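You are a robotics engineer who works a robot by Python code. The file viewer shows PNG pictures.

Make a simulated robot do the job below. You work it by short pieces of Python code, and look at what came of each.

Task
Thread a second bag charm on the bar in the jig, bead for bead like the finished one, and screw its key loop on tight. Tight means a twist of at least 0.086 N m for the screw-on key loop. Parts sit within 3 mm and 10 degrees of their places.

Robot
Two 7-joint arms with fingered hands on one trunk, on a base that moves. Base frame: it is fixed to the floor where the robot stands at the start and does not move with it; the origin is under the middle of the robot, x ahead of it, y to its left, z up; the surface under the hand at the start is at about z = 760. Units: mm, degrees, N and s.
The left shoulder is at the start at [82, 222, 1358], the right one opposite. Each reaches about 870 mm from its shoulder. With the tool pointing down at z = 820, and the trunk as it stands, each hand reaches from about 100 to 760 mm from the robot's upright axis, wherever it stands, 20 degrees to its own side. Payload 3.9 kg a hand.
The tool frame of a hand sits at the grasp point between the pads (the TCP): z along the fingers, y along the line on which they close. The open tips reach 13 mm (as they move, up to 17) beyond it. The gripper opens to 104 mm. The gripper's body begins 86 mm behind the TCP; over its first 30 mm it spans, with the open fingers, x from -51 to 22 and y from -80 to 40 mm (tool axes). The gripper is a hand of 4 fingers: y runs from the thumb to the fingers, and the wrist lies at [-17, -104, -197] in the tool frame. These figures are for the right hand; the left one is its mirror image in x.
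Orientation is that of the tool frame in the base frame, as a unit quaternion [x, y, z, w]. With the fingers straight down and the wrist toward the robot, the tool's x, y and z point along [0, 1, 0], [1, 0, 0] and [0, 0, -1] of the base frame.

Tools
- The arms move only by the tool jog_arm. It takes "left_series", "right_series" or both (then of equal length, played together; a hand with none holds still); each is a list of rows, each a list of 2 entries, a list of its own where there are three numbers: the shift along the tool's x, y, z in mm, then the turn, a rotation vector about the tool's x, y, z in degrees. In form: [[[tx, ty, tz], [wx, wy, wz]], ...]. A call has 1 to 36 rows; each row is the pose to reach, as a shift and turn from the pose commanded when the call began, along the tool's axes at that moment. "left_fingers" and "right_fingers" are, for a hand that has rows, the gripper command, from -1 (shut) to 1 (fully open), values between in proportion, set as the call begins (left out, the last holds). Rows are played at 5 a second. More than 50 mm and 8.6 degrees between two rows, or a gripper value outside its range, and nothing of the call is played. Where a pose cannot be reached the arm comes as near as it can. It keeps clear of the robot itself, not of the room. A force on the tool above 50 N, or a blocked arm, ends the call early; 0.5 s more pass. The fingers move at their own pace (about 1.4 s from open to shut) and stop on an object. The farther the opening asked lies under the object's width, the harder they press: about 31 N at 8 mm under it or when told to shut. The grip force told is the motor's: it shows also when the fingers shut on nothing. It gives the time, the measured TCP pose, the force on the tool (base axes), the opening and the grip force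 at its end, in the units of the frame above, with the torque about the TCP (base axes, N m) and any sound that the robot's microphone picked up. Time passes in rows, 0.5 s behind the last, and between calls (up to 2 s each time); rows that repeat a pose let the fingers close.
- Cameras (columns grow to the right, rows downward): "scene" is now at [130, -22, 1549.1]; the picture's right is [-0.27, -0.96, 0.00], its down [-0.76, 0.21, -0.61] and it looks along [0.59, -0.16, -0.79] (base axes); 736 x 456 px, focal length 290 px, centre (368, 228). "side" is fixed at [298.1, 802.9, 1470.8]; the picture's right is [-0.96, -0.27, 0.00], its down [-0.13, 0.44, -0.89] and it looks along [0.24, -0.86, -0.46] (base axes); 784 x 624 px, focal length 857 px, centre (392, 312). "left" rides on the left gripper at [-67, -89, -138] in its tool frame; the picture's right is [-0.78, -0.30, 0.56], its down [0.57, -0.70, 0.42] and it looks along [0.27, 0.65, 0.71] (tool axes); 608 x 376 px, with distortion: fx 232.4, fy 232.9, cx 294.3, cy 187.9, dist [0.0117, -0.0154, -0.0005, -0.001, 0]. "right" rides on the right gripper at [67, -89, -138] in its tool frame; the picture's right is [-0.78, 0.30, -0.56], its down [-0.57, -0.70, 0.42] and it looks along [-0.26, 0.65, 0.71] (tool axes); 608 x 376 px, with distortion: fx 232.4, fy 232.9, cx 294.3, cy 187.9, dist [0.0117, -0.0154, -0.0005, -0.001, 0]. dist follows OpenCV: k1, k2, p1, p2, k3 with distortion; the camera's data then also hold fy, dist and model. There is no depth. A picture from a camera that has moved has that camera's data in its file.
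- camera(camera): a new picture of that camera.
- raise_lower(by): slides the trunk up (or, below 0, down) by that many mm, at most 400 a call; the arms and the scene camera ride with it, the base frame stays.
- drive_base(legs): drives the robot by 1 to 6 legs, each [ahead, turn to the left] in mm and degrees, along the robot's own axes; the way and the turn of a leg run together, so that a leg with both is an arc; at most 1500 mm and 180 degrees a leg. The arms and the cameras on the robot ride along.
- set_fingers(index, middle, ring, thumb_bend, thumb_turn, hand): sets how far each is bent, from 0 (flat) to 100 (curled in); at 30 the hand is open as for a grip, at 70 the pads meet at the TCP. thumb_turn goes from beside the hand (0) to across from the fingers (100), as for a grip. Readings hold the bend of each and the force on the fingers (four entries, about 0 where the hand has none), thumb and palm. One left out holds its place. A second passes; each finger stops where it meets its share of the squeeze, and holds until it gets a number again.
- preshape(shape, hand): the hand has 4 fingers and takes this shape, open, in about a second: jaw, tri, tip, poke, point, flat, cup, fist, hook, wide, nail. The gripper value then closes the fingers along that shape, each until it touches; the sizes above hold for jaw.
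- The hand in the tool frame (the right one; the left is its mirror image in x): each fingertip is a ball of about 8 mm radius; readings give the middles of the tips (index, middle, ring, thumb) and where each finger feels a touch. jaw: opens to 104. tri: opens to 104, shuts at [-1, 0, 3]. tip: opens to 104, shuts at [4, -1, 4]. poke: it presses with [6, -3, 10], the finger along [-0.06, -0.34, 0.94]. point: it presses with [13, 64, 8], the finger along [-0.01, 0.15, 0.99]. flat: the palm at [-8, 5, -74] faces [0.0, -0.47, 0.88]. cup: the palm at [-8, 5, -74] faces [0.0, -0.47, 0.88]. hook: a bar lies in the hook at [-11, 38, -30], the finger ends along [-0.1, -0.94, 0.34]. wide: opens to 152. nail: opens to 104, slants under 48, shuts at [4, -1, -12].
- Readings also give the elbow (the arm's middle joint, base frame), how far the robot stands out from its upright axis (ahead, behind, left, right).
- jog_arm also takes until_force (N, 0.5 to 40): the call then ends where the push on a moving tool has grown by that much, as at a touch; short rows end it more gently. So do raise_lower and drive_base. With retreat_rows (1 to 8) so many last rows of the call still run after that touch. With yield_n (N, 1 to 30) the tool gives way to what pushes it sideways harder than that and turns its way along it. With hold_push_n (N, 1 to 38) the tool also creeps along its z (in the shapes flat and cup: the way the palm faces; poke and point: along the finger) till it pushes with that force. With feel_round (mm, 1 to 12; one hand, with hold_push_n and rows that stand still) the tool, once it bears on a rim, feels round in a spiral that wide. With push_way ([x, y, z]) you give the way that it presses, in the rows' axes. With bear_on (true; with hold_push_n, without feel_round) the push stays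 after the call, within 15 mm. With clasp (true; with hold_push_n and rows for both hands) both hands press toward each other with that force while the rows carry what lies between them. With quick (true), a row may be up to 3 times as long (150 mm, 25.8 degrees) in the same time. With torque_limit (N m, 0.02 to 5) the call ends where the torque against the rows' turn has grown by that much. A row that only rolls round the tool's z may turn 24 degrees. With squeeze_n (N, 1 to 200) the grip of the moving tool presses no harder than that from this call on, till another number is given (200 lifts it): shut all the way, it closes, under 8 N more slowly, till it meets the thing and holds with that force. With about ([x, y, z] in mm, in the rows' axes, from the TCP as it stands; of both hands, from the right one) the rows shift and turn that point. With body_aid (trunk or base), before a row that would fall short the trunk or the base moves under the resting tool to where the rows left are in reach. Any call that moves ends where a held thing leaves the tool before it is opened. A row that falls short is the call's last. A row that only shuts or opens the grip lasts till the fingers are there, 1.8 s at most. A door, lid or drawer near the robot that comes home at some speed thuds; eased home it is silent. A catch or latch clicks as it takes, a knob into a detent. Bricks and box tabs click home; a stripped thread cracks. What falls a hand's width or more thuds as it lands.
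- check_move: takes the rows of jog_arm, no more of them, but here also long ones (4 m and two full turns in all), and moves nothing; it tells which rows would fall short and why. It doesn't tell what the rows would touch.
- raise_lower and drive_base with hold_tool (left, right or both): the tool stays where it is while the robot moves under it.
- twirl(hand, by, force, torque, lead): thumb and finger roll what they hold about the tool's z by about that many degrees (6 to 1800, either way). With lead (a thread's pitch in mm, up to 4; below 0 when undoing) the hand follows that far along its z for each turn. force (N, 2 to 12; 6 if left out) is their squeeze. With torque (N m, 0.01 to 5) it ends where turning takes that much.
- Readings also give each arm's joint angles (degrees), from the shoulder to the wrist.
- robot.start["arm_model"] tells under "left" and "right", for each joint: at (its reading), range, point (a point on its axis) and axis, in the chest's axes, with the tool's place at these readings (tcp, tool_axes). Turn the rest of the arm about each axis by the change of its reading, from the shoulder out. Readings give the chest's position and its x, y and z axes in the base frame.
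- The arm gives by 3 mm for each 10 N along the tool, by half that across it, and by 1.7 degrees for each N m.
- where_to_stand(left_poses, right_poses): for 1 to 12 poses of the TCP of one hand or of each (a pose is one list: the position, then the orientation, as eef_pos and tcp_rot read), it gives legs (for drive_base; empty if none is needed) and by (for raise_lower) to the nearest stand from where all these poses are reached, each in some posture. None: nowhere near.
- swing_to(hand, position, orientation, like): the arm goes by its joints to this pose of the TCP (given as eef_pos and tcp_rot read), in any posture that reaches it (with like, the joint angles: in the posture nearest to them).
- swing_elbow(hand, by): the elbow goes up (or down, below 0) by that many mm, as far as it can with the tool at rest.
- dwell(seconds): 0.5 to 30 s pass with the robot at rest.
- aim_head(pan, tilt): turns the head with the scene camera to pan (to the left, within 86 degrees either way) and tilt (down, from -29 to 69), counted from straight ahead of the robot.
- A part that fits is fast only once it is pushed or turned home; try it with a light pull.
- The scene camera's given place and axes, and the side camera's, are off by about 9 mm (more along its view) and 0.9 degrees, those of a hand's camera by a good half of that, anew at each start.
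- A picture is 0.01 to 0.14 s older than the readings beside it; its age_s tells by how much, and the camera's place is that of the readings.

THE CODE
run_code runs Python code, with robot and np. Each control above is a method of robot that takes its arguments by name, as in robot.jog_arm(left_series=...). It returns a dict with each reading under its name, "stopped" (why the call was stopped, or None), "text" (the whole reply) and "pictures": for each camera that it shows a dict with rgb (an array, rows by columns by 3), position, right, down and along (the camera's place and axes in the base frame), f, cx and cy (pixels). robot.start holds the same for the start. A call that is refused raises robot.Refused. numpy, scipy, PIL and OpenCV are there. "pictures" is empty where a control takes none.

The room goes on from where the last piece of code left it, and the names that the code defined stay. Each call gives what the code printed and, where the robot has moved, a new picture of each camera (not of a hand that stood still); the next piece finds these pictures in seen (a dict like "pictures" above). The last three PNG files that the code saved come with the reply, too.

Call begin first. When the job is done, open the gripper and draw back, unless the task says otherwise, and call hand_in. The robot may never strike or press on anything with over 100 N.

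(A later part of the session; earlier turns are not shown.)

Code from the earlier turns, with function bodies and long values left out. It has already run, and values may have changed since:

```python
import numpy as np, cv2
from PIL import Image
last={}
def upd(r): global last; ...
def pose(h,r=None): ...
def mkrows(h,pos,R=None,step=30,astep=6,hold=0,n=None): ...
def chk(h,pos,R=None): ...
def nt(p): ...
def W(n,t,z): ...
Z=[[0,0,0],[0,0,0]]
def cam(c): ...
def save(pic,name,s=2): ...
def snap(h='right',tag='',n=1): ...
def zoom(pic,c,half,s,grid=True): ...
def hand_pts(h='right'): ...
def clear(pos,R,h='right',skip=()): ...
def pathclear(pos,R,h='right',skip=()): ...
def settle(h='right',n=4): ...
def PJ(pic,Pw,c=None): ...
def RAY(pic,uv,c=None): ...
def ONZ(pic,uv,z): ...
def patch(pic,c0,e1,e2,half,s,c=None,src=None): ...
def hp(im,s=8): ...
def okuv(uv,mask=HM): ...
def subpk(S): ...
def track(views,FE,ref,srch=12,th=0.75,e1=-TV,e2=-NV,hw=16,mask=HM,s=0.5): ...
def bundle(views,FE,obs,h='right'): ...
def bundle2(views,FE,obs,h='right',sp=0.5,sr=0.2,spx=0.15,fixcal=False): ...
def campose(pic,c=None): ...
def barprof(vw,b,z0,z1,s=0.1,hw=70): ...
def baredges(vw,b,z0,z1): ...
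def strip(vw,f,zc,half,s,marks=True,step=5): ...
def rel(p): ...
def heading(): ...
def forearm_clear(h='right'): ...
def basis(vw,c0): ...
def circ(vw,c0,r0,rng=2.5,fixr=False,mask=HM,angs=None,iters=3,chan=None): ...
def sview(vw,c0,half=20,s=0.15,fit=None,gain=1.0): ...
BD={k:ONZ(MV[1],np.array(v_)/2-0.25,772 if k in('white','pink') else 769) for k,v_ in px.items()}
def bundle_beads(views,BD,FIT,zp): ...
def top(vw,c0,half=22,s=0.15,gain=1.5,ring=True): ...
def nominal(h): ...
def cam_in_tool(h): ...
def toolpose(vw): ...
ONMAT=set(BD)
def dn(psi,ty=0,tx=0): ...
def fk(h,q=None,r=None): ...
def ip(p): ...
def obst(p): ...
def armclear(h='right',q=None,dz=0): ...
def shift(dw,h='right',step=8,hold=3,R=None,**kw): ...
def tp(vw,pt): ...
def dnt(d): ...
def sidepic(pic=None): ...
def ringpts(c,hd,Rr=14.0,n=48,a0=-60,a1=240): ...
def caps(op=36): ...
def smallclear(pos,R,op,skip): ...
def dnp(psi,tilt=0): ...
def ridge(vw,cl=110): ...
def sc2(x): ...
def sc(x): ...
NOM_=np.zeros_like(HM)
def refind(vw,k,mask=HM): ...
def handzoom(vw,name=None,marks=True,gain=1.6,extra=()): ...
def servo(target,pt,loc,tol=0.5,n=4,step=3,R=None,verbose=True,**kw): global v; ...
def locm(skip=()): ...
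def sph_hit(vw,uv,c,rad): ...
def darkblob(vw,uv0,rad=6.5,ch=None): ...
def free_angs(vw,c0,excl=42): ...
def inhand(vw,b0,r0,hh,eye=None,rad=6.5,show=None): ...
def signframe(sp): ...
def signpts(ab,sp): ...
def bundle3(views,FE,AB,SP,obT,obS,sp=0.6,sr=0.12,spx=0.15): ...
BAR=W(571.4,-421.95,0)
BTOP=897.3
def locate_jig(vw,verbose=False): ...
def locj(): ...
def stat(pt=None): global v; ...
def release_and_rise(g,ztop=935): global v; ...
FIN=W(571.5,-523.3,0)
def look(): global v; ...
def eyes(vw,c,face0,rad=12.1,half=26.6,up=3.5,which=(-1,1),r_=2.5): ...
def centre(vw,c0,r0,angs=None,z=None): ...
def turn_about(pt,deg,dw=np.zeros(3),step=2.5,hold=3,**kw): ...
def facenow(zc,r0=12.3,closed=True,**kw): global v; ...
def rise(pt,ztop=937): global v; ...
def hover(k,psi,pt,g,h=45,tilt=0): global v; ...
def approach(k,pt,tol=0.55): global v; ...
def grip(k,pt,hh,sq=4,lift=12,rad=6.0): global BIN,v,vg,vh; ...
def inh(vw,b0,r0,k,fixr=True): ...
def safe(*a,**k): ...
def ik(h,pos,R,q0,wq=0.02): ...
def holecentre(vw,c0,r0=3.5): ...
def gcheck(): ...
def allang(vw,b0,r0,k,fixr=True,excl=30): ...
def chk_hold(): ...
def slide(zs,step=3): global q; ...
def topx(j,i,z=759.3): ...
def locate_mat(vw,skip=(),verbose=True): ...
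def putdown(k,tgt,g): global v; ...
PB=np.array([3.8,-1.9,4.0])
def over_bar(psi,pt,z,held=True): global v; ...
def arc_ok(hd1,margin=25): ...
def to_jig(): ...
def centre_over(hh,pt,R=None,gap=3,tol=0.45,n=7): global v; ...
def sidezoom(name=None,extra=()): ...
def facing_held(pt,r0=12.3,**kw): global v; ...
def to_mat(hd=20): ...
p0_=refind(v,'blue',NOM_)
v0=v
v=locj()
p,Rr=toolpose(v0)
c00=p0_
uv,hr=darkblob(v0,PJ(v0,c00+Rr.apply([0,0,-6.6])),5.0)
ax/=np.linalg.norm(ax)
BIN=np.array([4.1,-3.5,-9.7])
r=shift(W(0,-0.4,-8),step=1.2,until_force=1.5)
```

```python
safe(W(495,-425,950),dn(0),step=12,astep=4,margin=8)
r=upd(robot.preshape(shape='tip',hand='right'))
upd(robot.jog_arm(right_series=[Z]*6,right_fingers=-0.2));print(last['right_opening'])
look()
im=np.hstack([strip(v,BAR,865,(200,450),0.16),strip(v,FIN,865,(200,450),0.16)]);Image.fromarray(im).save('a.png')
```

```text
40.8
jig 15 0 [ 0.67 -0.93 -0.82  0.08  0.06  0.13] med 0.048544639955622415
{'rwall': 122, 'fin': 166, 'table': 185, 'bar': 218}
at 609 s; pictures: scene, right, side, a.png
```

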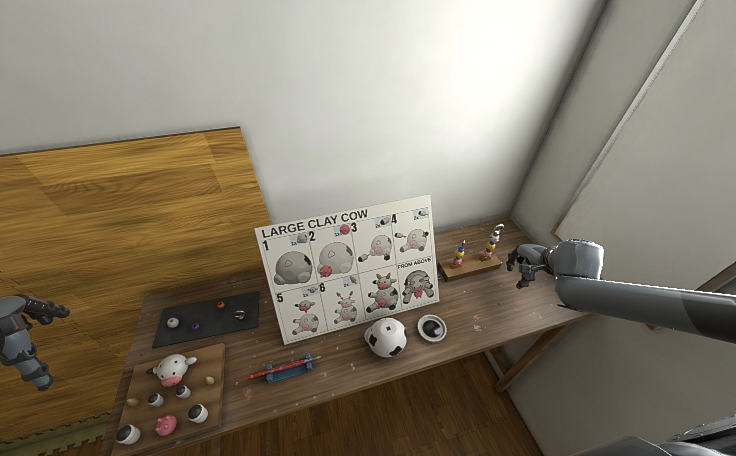

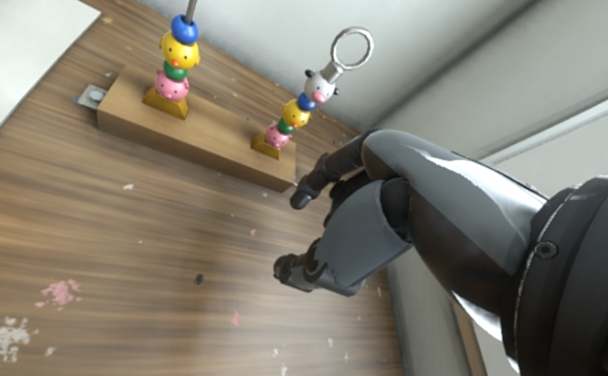

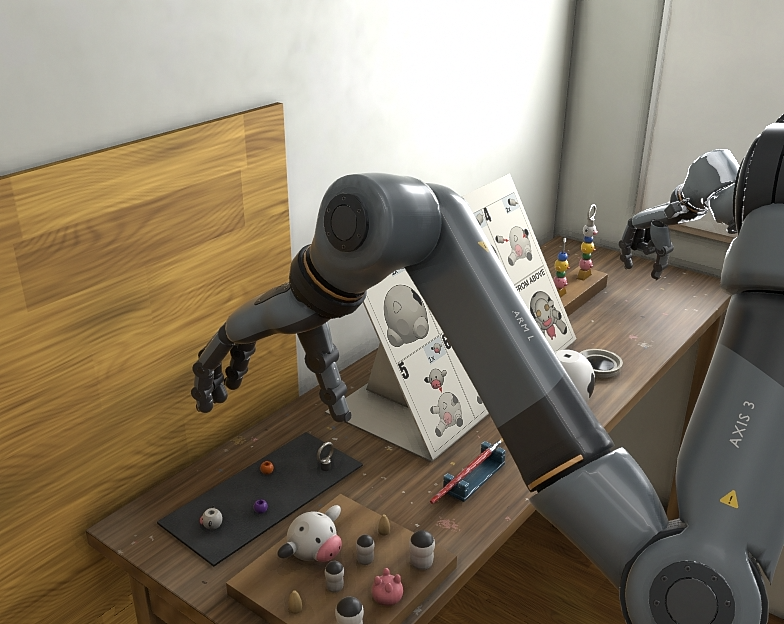

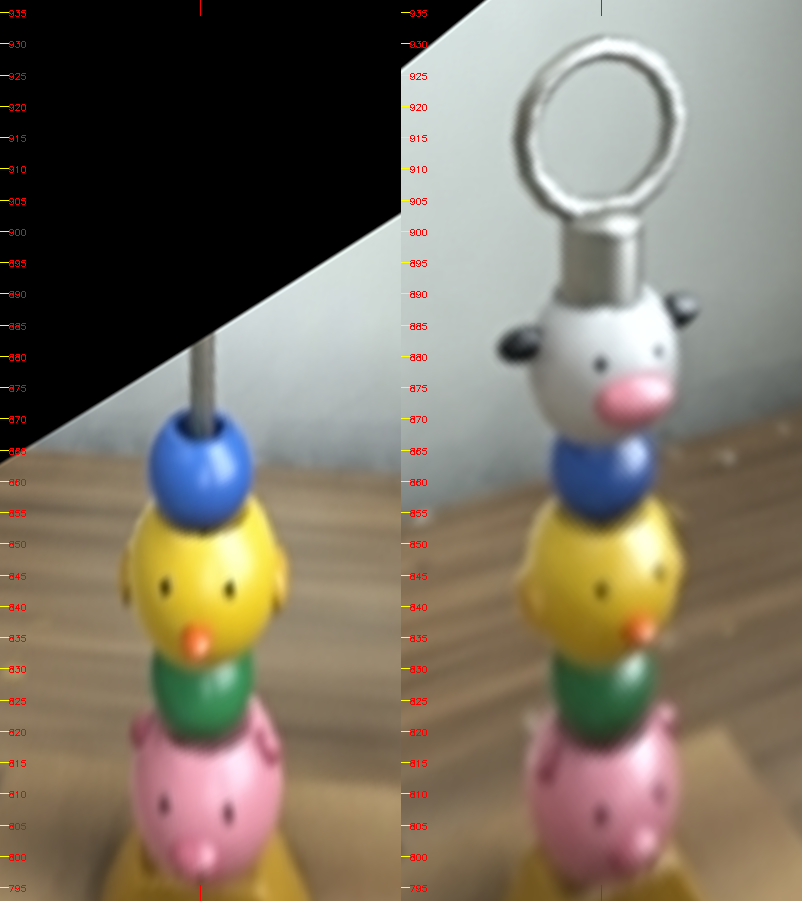

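```python
safe(W(455,-480,920),dn(-10),step=15,astep=5)
to_mat(22)
print(last['chest position'] if 'chest position' in last else [k for k in last if 'chest' in k])
for psi in (-30,-24,-15,45,60,70):
    R=dn(psi);tgt=BD['white']-R.apply(PB)
    print(psi,smallclear(tgt,R,36,['white']),{a:round(x) for a,x in clear(tgt,R).items() if x<60},robot.check_move(right_series=mkrows('right',tgt,R,60,12))['text'][:260])
```

```text
!! goto right err [-3.76  0.79 -1.  ] 0.59 None
!! goto right err [ 0.19 -0.39  3.  ] 0.18 None
!! goto right err [ 3.08  0.92 -0.1 ] 0.26 None
travel {'rwall': 162, 'cow': 232, 'sign': 248, 'back': 306} [22.1, 70.8, -51.1, 136.4, 20.6, -76.6, 82.9] [ 147.39 -487.59 1168.5 ]
arc clear 35
[0.8, 0.6, 22.3] [483.25 188.02 953.2 ] {'sign': 188, 'back': 223, 'cow': 235, 'board': 263}
[-0.2, -0.6, 1264.6]
-30 {'purple': 31.3, 'orange': 60.8} {'table': 2, 'back': 55, 'cowhead': 48} right hand would fall short: row 6 (row 6: the arm is stretched; short by 6.0 mm and 1.0 degrees; the last pose is in reach with the trunk moved by -150.0 mm; with body_aid the robot looks for a place from which the rows are in reach)
right fingertips at the l
-24 {'purple': 32.1, 'orange': 60.9} {'table': 2, 'back': 53, 'cowhead': 44} every row is in reach
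right fingertips at the last pose, as now bent (base frame): [[735.0, 80.0, 775.0], [699.0, 88.0, 824.0], [683.0, 77.0, 833.0], [690.0, 114.0, 776.0]]
-15 {'purple': 33.3, 'orange': 62.5} {'table': 2, 'back': 51, 'cowhead': 40} every row is in reach
right fingertips at the last pose, as now bent (base frame): [[737.0, 84.0, 775.0], [701.0, 86.0, 824.0], [687.0, 73.0, 833.0], [687.0, 110.0, 776.0]]
45 {'purple': 15.3, 'orange': 80.3} {'table': 2, 'back': 42, 'cowhead': 49} every row is in reach
right fingertips at the last pose, as now bent (base frame): [[736.0, 113.0, 775.0], [715.0, 82.0, 824.0], [720.0, 64.0, 833.0], [688.0, 83.0, 776.0]]
60 {'purple': 14.1, 'orange': 72.8} {'table': 2, 'back': 46, 'cowhead': 52} every row is in reach
right fingertips at the last pose, as now bent (base frame): [[731.0, 119.0, 775.0], [719.0, 84.0, 824.0], [728.0, 67.0, 833.0], [692.0, 77.0, 776.0]]
70 {'purple': 15.6, 'orange': 68.9} {'table': 2, 'back': 52, 'cowhead': 59} every row is in reach
right fingertips at the last pose, as now bent (base frame): [[727.0, 122.0, 775.0], [721.0, 85.0, 824.0], [733.0, 70.0, 833.0], [696.0, 74.0, 776.0]]
at 618 s; pictures: scene, right, left, side
```

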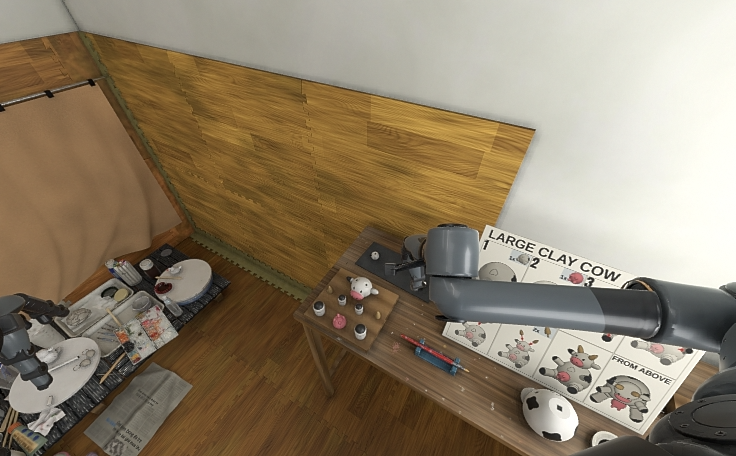

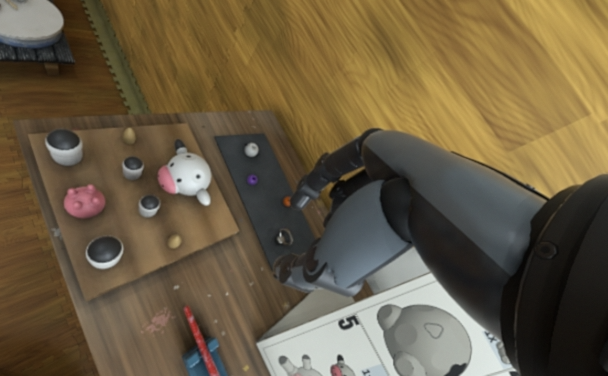

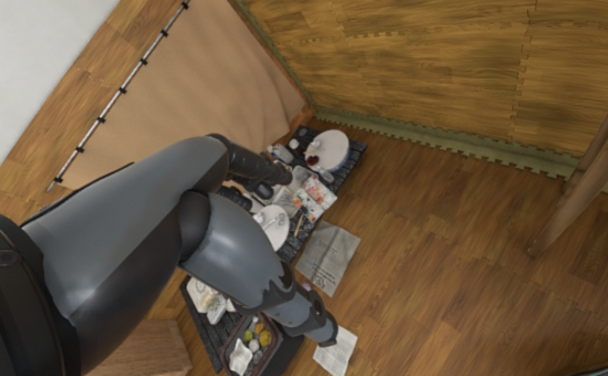

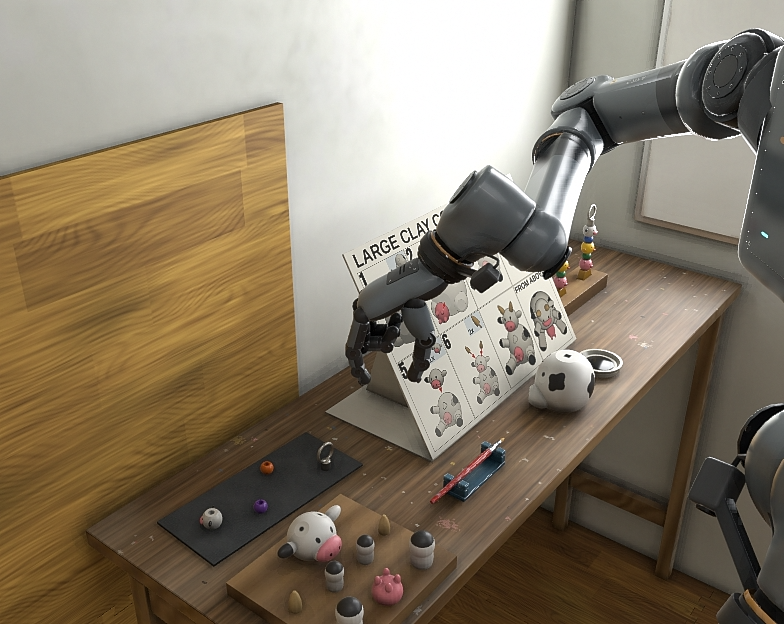

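```python
safe(W(590,300,900),dn(0),step=15,astep=5,hold=1)
print(armclear(),armclear(dz=-45))
r=upd(robot.raise_lower(by=-45,hold_tool='right'));print(r['stopped'],last['chest position'] if 'chest position' in last else '',armclear())
p=hover('white',-20,PB,-0.2,h=45)
handzoom(v,'a.png',extra=[BD['white']])
Image.fromarray(sview(v,BD['white'],25,0.07,None,1.3)).save('b.png')
```

```text
!! goto right err [1.48 0.16 2.7 ] 0.24 None
{'sign': 158, 'cow': 176, 'board': 183, 'back': 183} {'cow': 134, 'sign': 135, 'board': 138, 'cowhead': 150}
None [0.8, 0.8, 1221.9] {'sign': 137, 'cow': 150, 'board': 182, 'back': 182}
white {'purple': 32.5, 'orange': 61.4} {'table': 2, 'back': 52, 'cowhead': 42} every row is in reach

white moved [-0.13 -0.39  0.  ] r 12.28 n 54
[-1.08  0.9  43.53] {'board': 62, 'cowhead': 66, 'table': 132, 'sign': 138} [53.3, 20.9, -58.9, 56.5, 22.5, -89.3, 109.7] 40.6
at 626 s; pictures: scene, right, left, side, a.png, b.png
```

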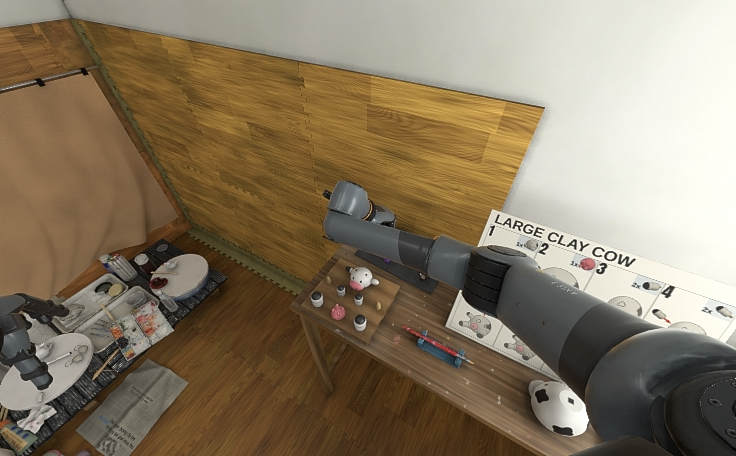

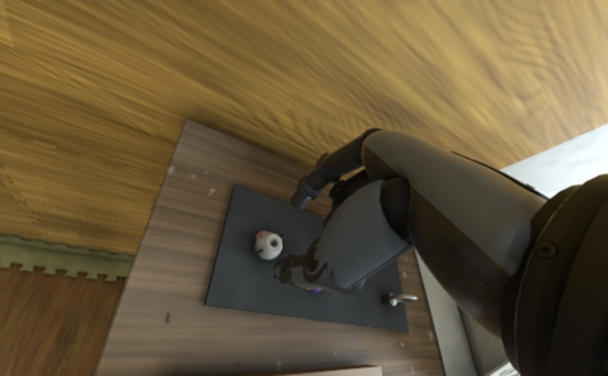

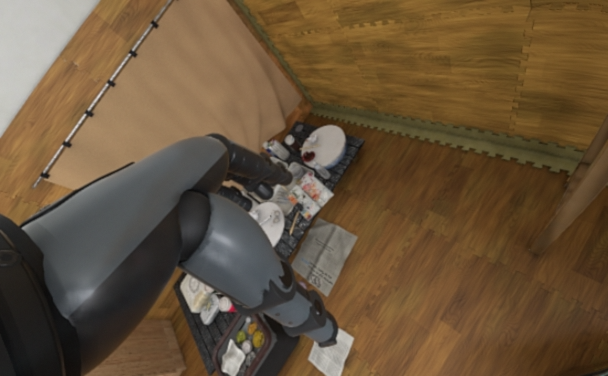

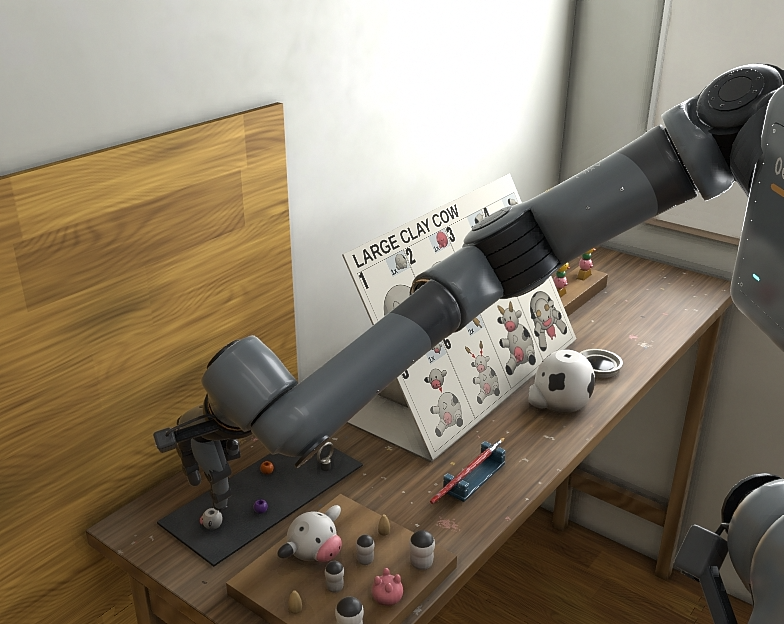

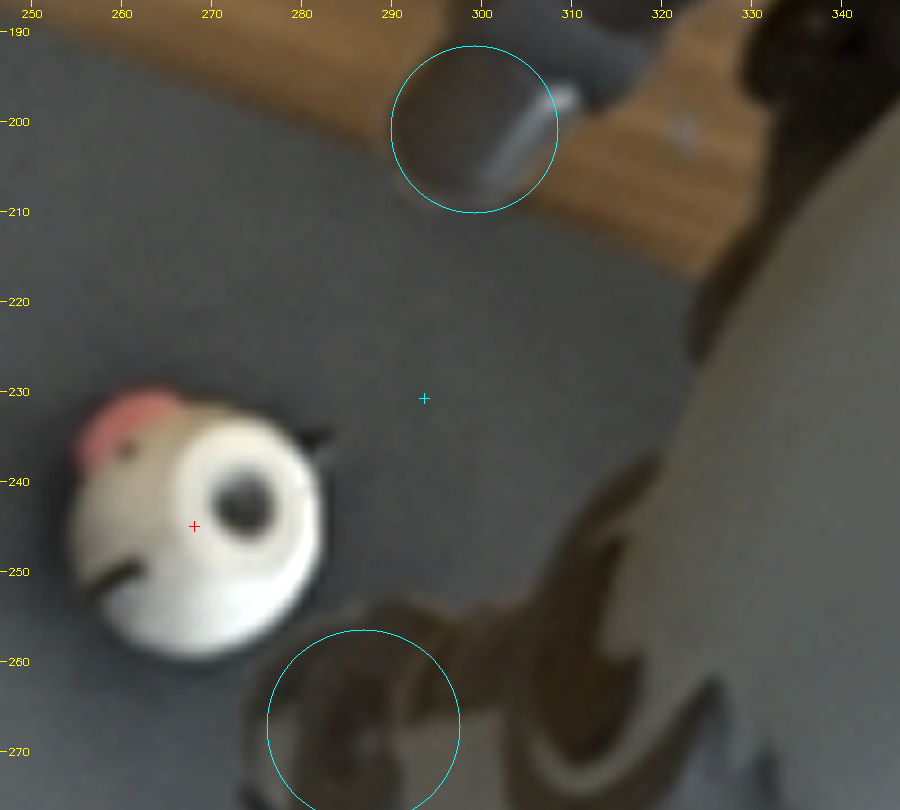

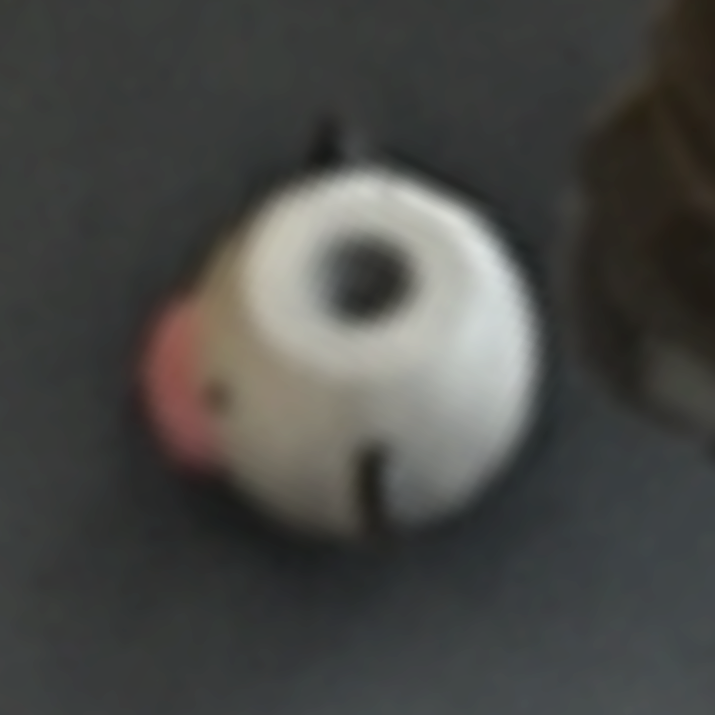

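```python
c=BD['white']
Image.fromarray(top(v,c+[0,0,4.5],24,0.06,1.3)).save('a.png')
print(eyes(v,c,43,which=(1,)))
o,_=campose(v);d=dnt(o-c);print('cam az',np.degrees(np.arctan2(d[1],d[0])))
uv,_=darkblob(v,np.array([260.5,236.5]),2.0);qq=dnt(sph_hit(v,uv,c,12.1)-c);print(uv,qq,np.degrees(np.arctan2(qq[1],qq[0])))
```

```text
[(40.0, 4.4)]
cam az 123.78747302030786
[260.55 236.71] [ 4.49 10.33  4.42] 66.5234938002642
at 626 s; pictures: a.png
```

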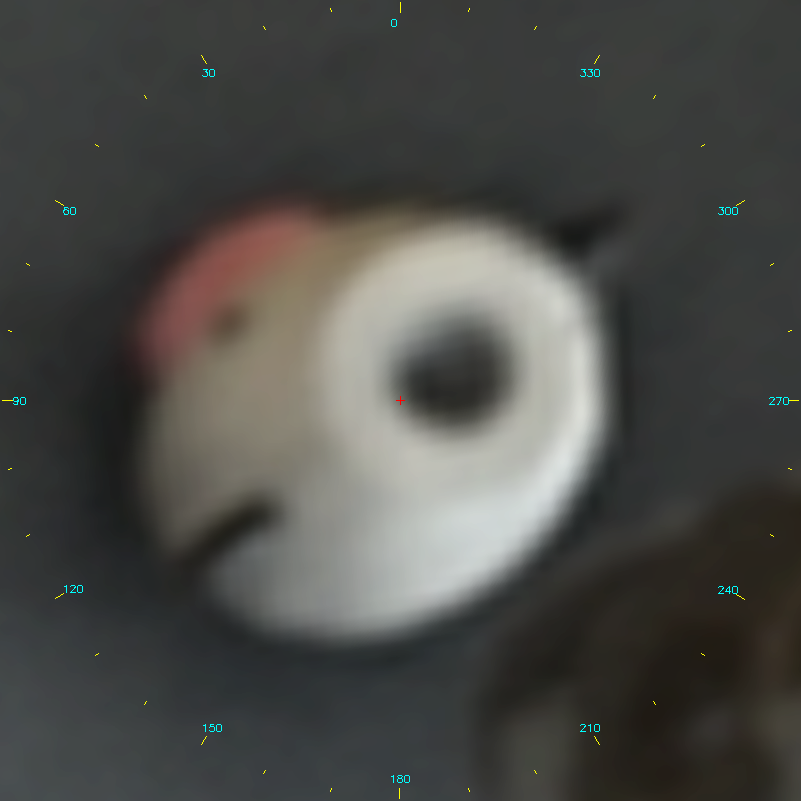

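```python
upd(robot.jog_arm(right_series=[Z]*4,right_fingers=-0.3))
servo(BD['white']+[0,0,32],PB,locm(['white']),tol=1,n=1,step=4,R=dn(-24))
print(last['right_opening'],last['right_fingertips'])
p=approach('white',PB)
handzoom(v,'a.png',extra=[BD['white']]);print(armclear(),last['right_joint angles'])
```

```text
servo err [ 0.32 -2.11  0.44]
37.1 [[8.5, 24.5, 4.0], [-11.5, -3.8, -45.5], [-29.7, -7.2, -54.3], [0.1, -26.9, 3.0]]
white moved [-0.03 -0.23  0.  ] r 12.37 n 43
  servo err [-0.09 -0.21  0.32]
white moved [-0.17 -0.19  0.  ] r 12.36 n 61
  err [ 0.45 -0.25 -1.  ] [0.06, 0.1, 0.14] [0.0, 0.0, 0.0, 0.0, 0.2, 0.0]
  err [-0.03  0.77 -0.21] [-0.12, -0.09, -0.14] [0.0, 0.1, 0.0, 0.1, 0.0, 0.0]
  err [0.55 0.03 0.65] [-0.07, -0.29, -0.13] [0.0, 0.1, 0.0, 0.0, 0.1, 0.1]
  err [0.42 0.14 0.68] [0.11, 0.27, -0.11] [0.0, 0.1, 0.0, 0.0, 0.1, 0.0]
  err [ 0.39  0.39 -0.42] [-0.18, -0.18, -0.1] [0.0, 0.0, 0.0, 0.0, 0.1, 0.0]
white moved [-0.04 -0.19  0.  ] r 12.41 n 54
{'board': 62, 'cowhead': 68, 'table': 132, 'back': 148} [54.2, 14.0, -61.2, 42.5, 22.3, -83.4, 113.3]
at 637 s; pictures: scene, right, side, a.png
```

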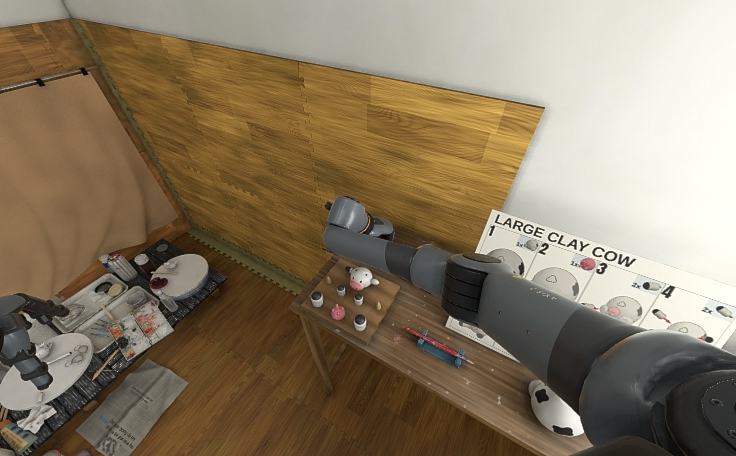

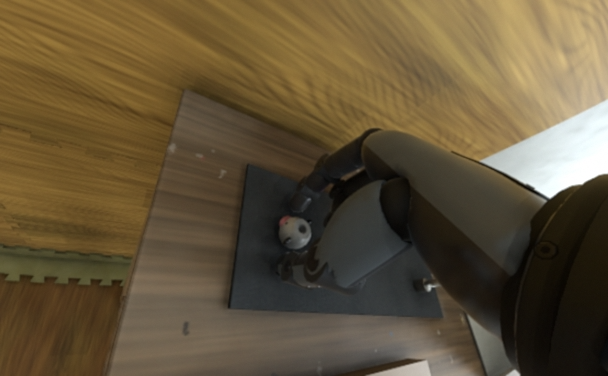

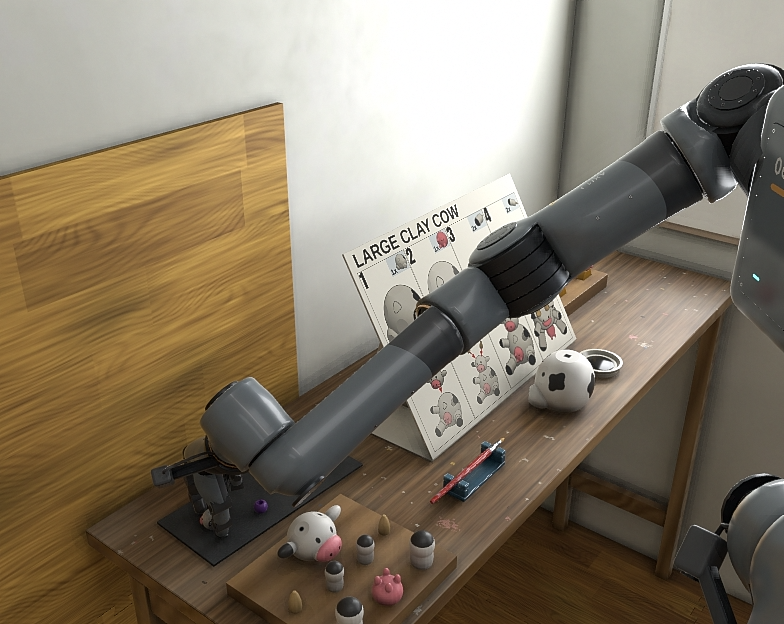

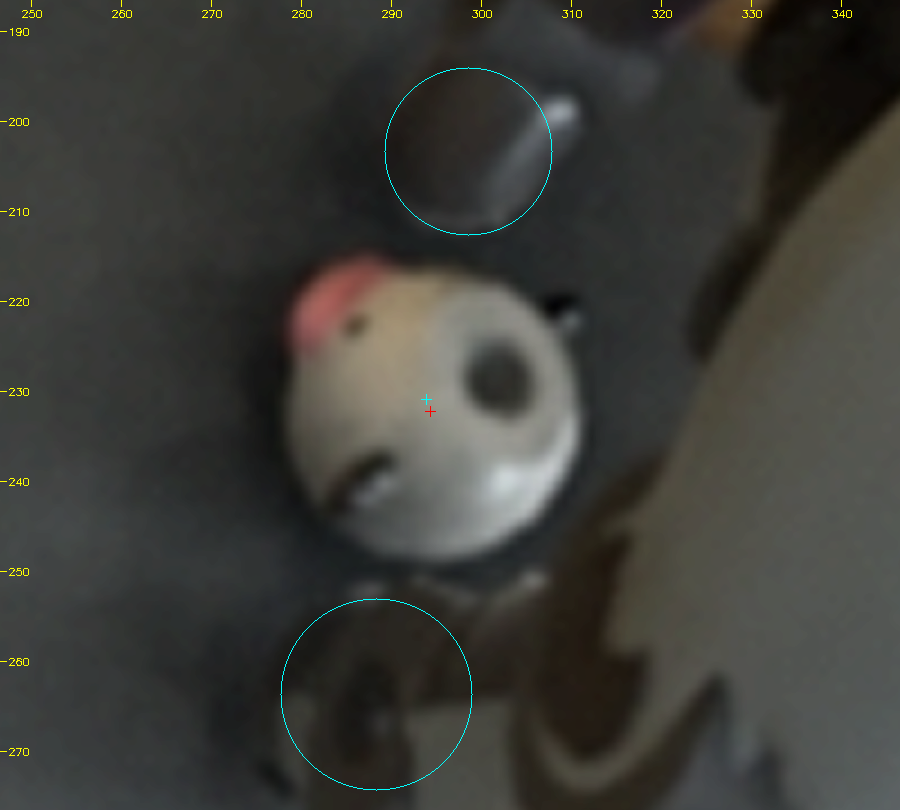

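```python
a,b,c=grip('white',PB,10.2,sq=4,lift=12)
print(BIN, eyes(v,tp(v,BIN),40,which=(1,)))
```

```text
white moved [-0.04 -0.19  0.  ] r 12.41 n 54
20.1 [[8.0, 16.4, 3.9], [-10.6, -3.2, -51.6], [-30.0, -5.9, -58.7], [-0.1, -17.8, 2.5]] [[8.6, 12.0, 2.8], None, None, [1.1, -12.0, 2.9]] [3.1, 0.0, 0.0, 0.0, 3.1, 0.1] [0.11, -0.01, 0.05]
shifted [ 0.6  -0.82  0.  ]
c [ 3.27 -2.    3.56] r 12.49 n 64 axis tilt(x,y) deg [ 0.75 -1.62] hole px 4.0
c [ 2.92 -1.2   3.53] r 12.56 n 64 axis tilt(x,y) deg [ 0.7  -2.32] hole px 4.0
c [ 2.89 -1.25  3.55] r 12.49 n 60 axis tilt(x,y) deg [ 0.2  -3.19] hole px 3.8
[[8.0, 16.4, 3.9], [-10.6, -3.2, -51.6], [-30.0, -5.9, -58.7], [-0.1, -17.8, 2.5]] [[7.9, 10.8, 3.1], None, None, [0.7, -11.3, 2.8]] [3.2, 0.1, 0.0, 0.0, 3.1, 0.0]
[ 2.89 -1.25  3.55] [(44.4, 4.0)]
at 641 s; pictures: scene, right, side, a.png
```

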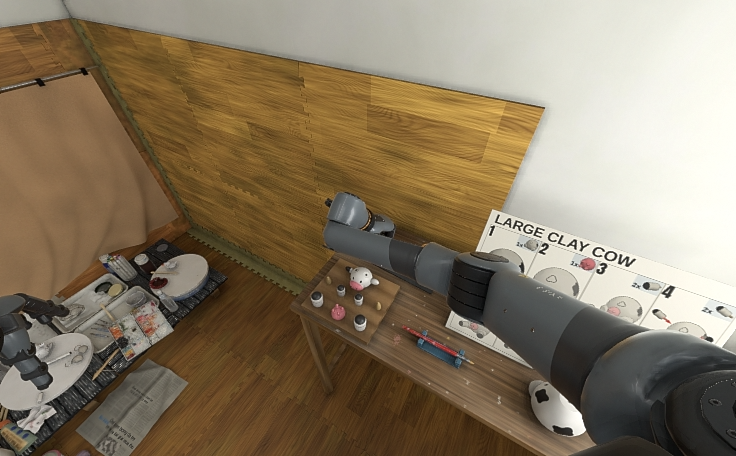

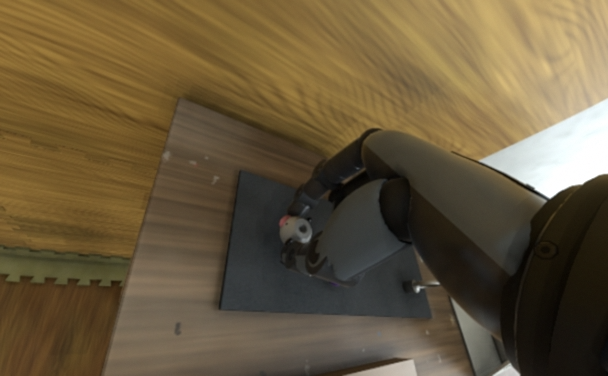

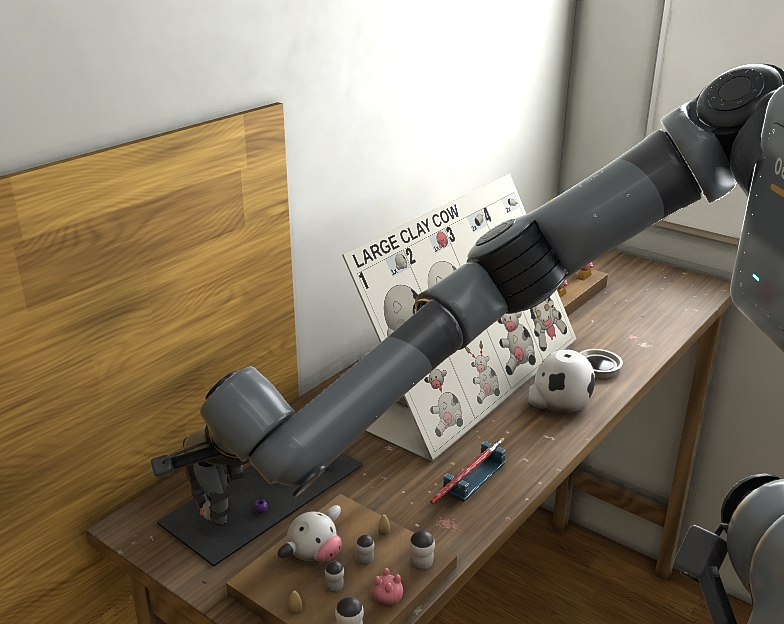

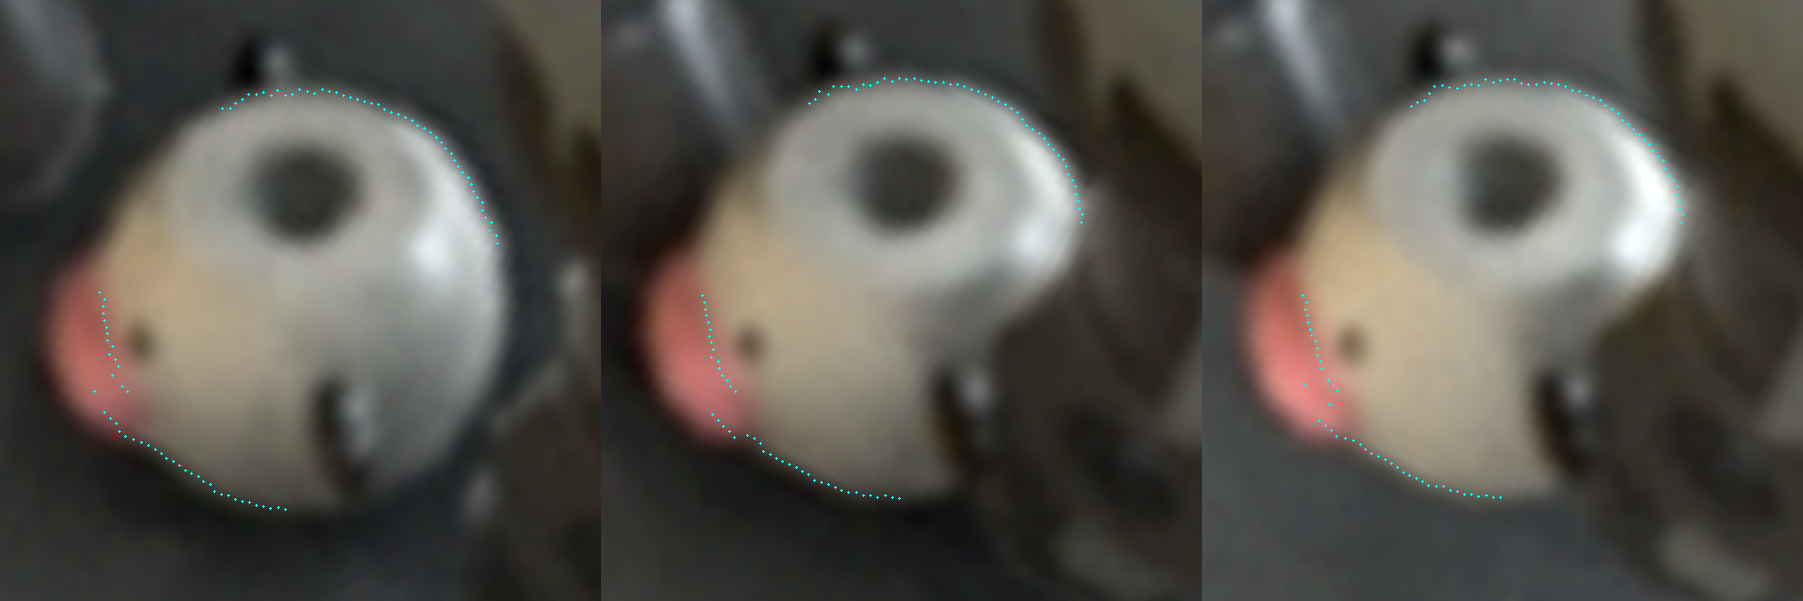

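```python
tgt=W(629,353,773.9)
shift(np.array([0,0,8.]),step=3,hold=1);chk_hold()
for psi in (-3,18,39,60):
    R=dn(psi);pos=tgt+[0,0,20]-R.apply(BIN)
    print(psi,smallclear(pos,R,22,['white']))
    safe(pos,R,step=5,astep=3,margin=8,hold=1);chk_hold();print(armclear(),last['right_joint angles'])
v=locm()()
c=inhand(v,BIN,12.4,10.2,rad=6.0);print(eyes(v,tp(v,BIN),128,which=(1,)))
handzoom(v,'a.png')
```

```text
-3 {'purple': 39.2, 'orange': 77.5}
{'cowhead': 73, 'board': 78, 'sign': 135, 'back': 145} [49.7, 26.4, -62.3, 62.0, 21.0, -77.6, 99.2]
18 {'purple': 34.1, 'orange': 83.0}
{'cowhead': 76, 'board': 78, 'sign': 112, 'back': 133} [46.5, 34.5, -63.0, 71.3, 21.8, -64.7, 83.4]
39 {'purple': 31.0, 'orange': 86.0}
{'board': 86, 'cowhead': 89, 'sign': 94, 'back': 106} [46.6, 40.9, -65.2, 74.9, 29.0, -50.2, 65.0]
60 {'purple': 30.9, 'orange': 78.9}
{'back': 72, 'sign': 79, 'board': 104, 'cowhead': 108} [49.4, 44.8, -68.5, 74.7, 45.1, -37.6, 38.8]
c [ 3.1  -0.85  3.39] r 12.51 n 71 axis tilt(x,y) deg [ 1.8  -3.83] hole px 4.1
[(127.6, 4.0)]
at 650 s; pictures: scene, right, side, a.png
```

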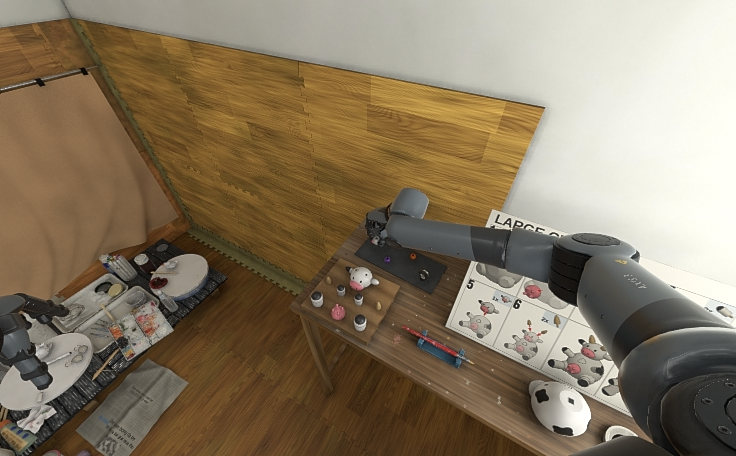

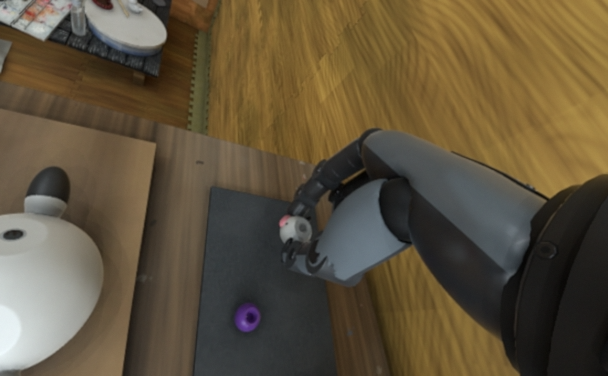

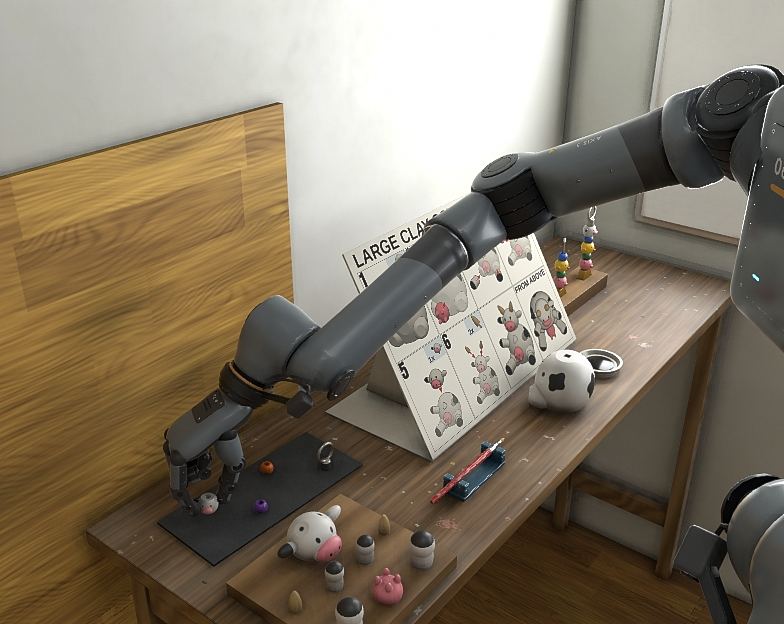

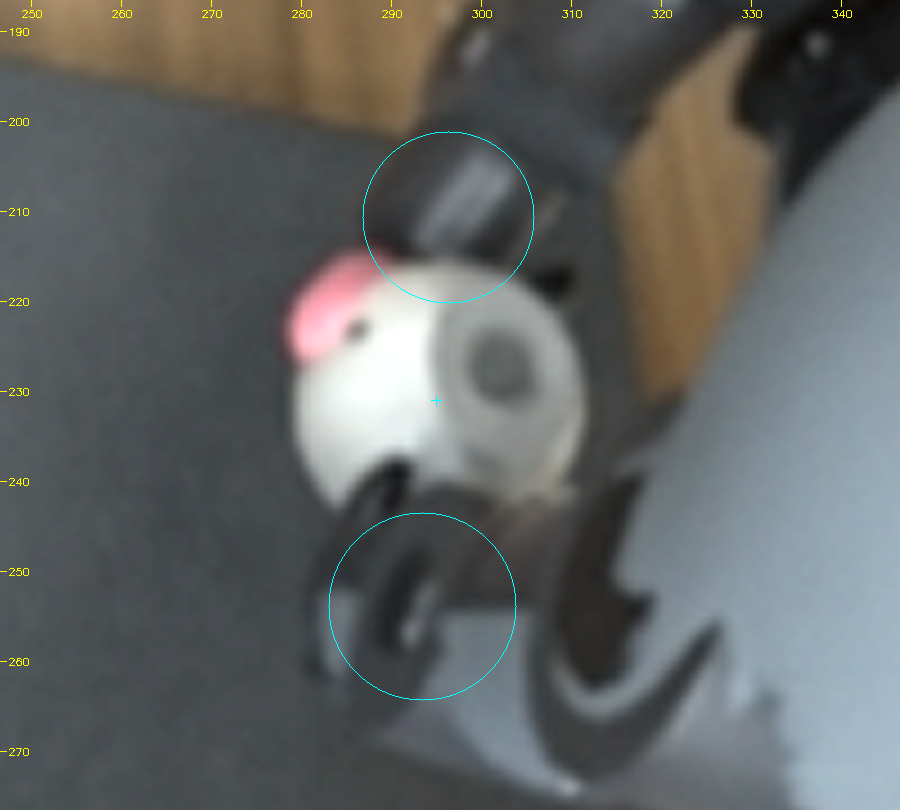

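```python
putdown('white',tgt,-0.3)
ONMAT.add('white')
v=locm(['white'])();p=refind(v,'white',NOM_);print(eyes(v,p,128,which=(1,)))
Image.fromarray(top(v,p+[0,0,4.5],24,0.06,1.0)).save('a.png')
```

```text
locate 4 1 [ 1.3  -0.6  -0.36 -0.03  0.02  0.06] med 0.36575345684385263
  servo err [-0.31  0.46  0.26]
locate 4 1 [-0.18  1.05  0.76 -0.03 -0.08 -0.06] med 0.279326349786165
down [-0.24  1.09  1.16] [0.34, -0.19, 0.06]
locate 4 1 [ 0.36  1.1   0.66 -0.03 -0.06  0.07] med 0.15351865301826234
down [ 0.04  1.33 -0.32] [-0.38, 0.28, 0.29]
locate 2 1 [ 0.34  1.12  1.07 -0.05 -0.03  0.08] med 0.312015899533454
white moved [-0.36  0.46  0.  ] r 12.37 n 60
locate 4 1 [-1.68  0.13  1.41 -0.04 -0.1  -0.01] med 0.6148573032232226
white moved [-0.06  0.    0.  ] r 12.29 n 56
[(129.3, 4.5)]
at 660 s; pictures: scene, right, side, a.png
```

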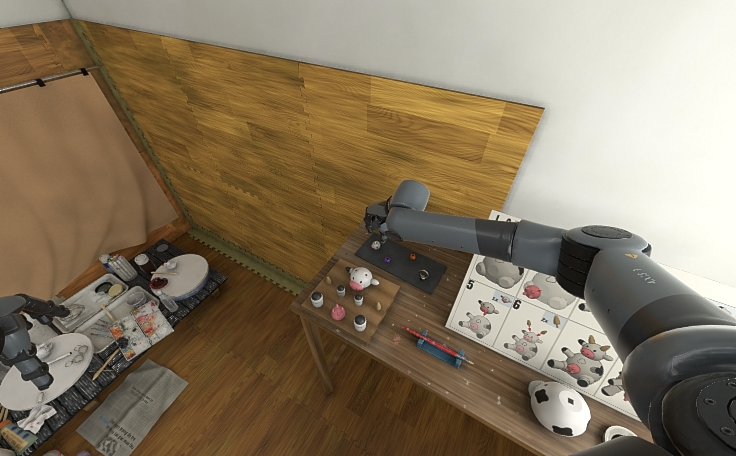

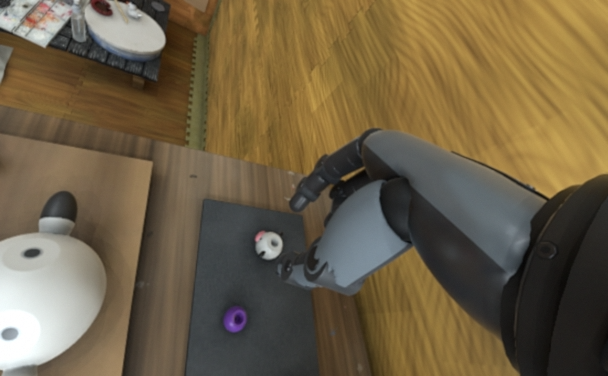

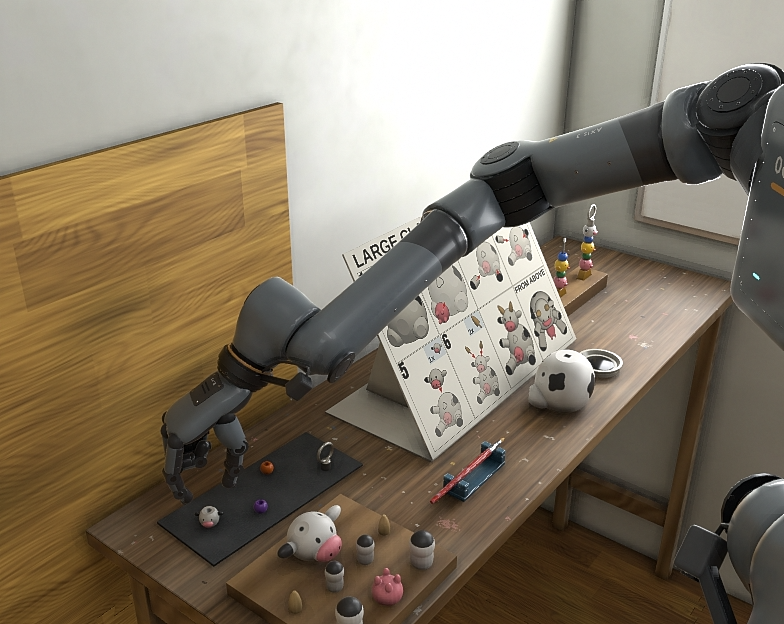

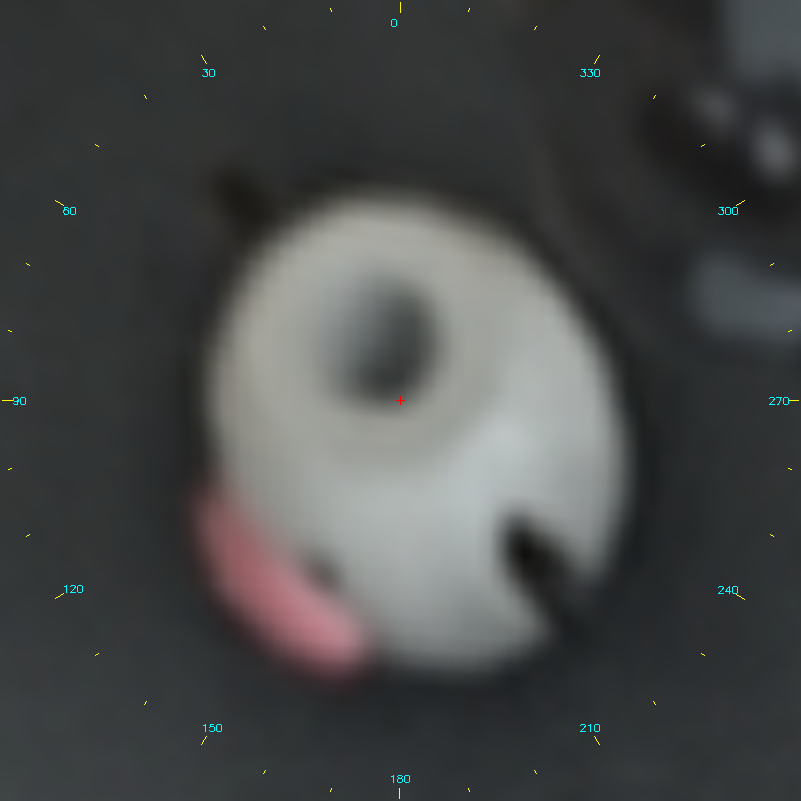

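```python
for psi in (36,12,-12):
    R=dn(psi);safe(BD['white']+[0,0,45]-R.apply(PB),R,step=8,astep=4,margin=8,hold=3 if psi<0 else 0)
v=locm(['white'])();p=refind(v,'white',NOM_);BD['white']=p;print(eyes(v,p,129,which=(-1,1)))
p=approach('white',PB);print(eyes(v,p,129,which=(-1,1)))
handzoom(v,'a.png',extra=[BD['white']]);print(armclear(),last['right_joint angles'])
```

```text
white moved [-0.1 -0.4  0. ] r 12.27 n 45
[(125.2, 2.6), (126.8, 4.1)]
white moved [ 0.21 -0.08  0.  ] r 12.27 n 48
  servo err [ 0.24  0.24 -0.22]
white moved [ 0.17 -0.12  0.  ] r 12.3 n 54
  err [-0.23 -0.12 -0.44] [-0.09, -0.29, 0.13] [0.0, 0.0, 0.0, 0.0, 0.1, 0.0]
white moved [0.1  0.02 0.  ] r 12.35 n 49
[(130.0, 4.1), (127.0, 4.0)]
{'cowhead': 59, 'board': 62, 'table': 132, 'back': 143} [51.8, 21.1, -64.0, 52.6, 22.7, -78.6, 105.9]
at 670 s; pictures: scene, right, side, a.png
```

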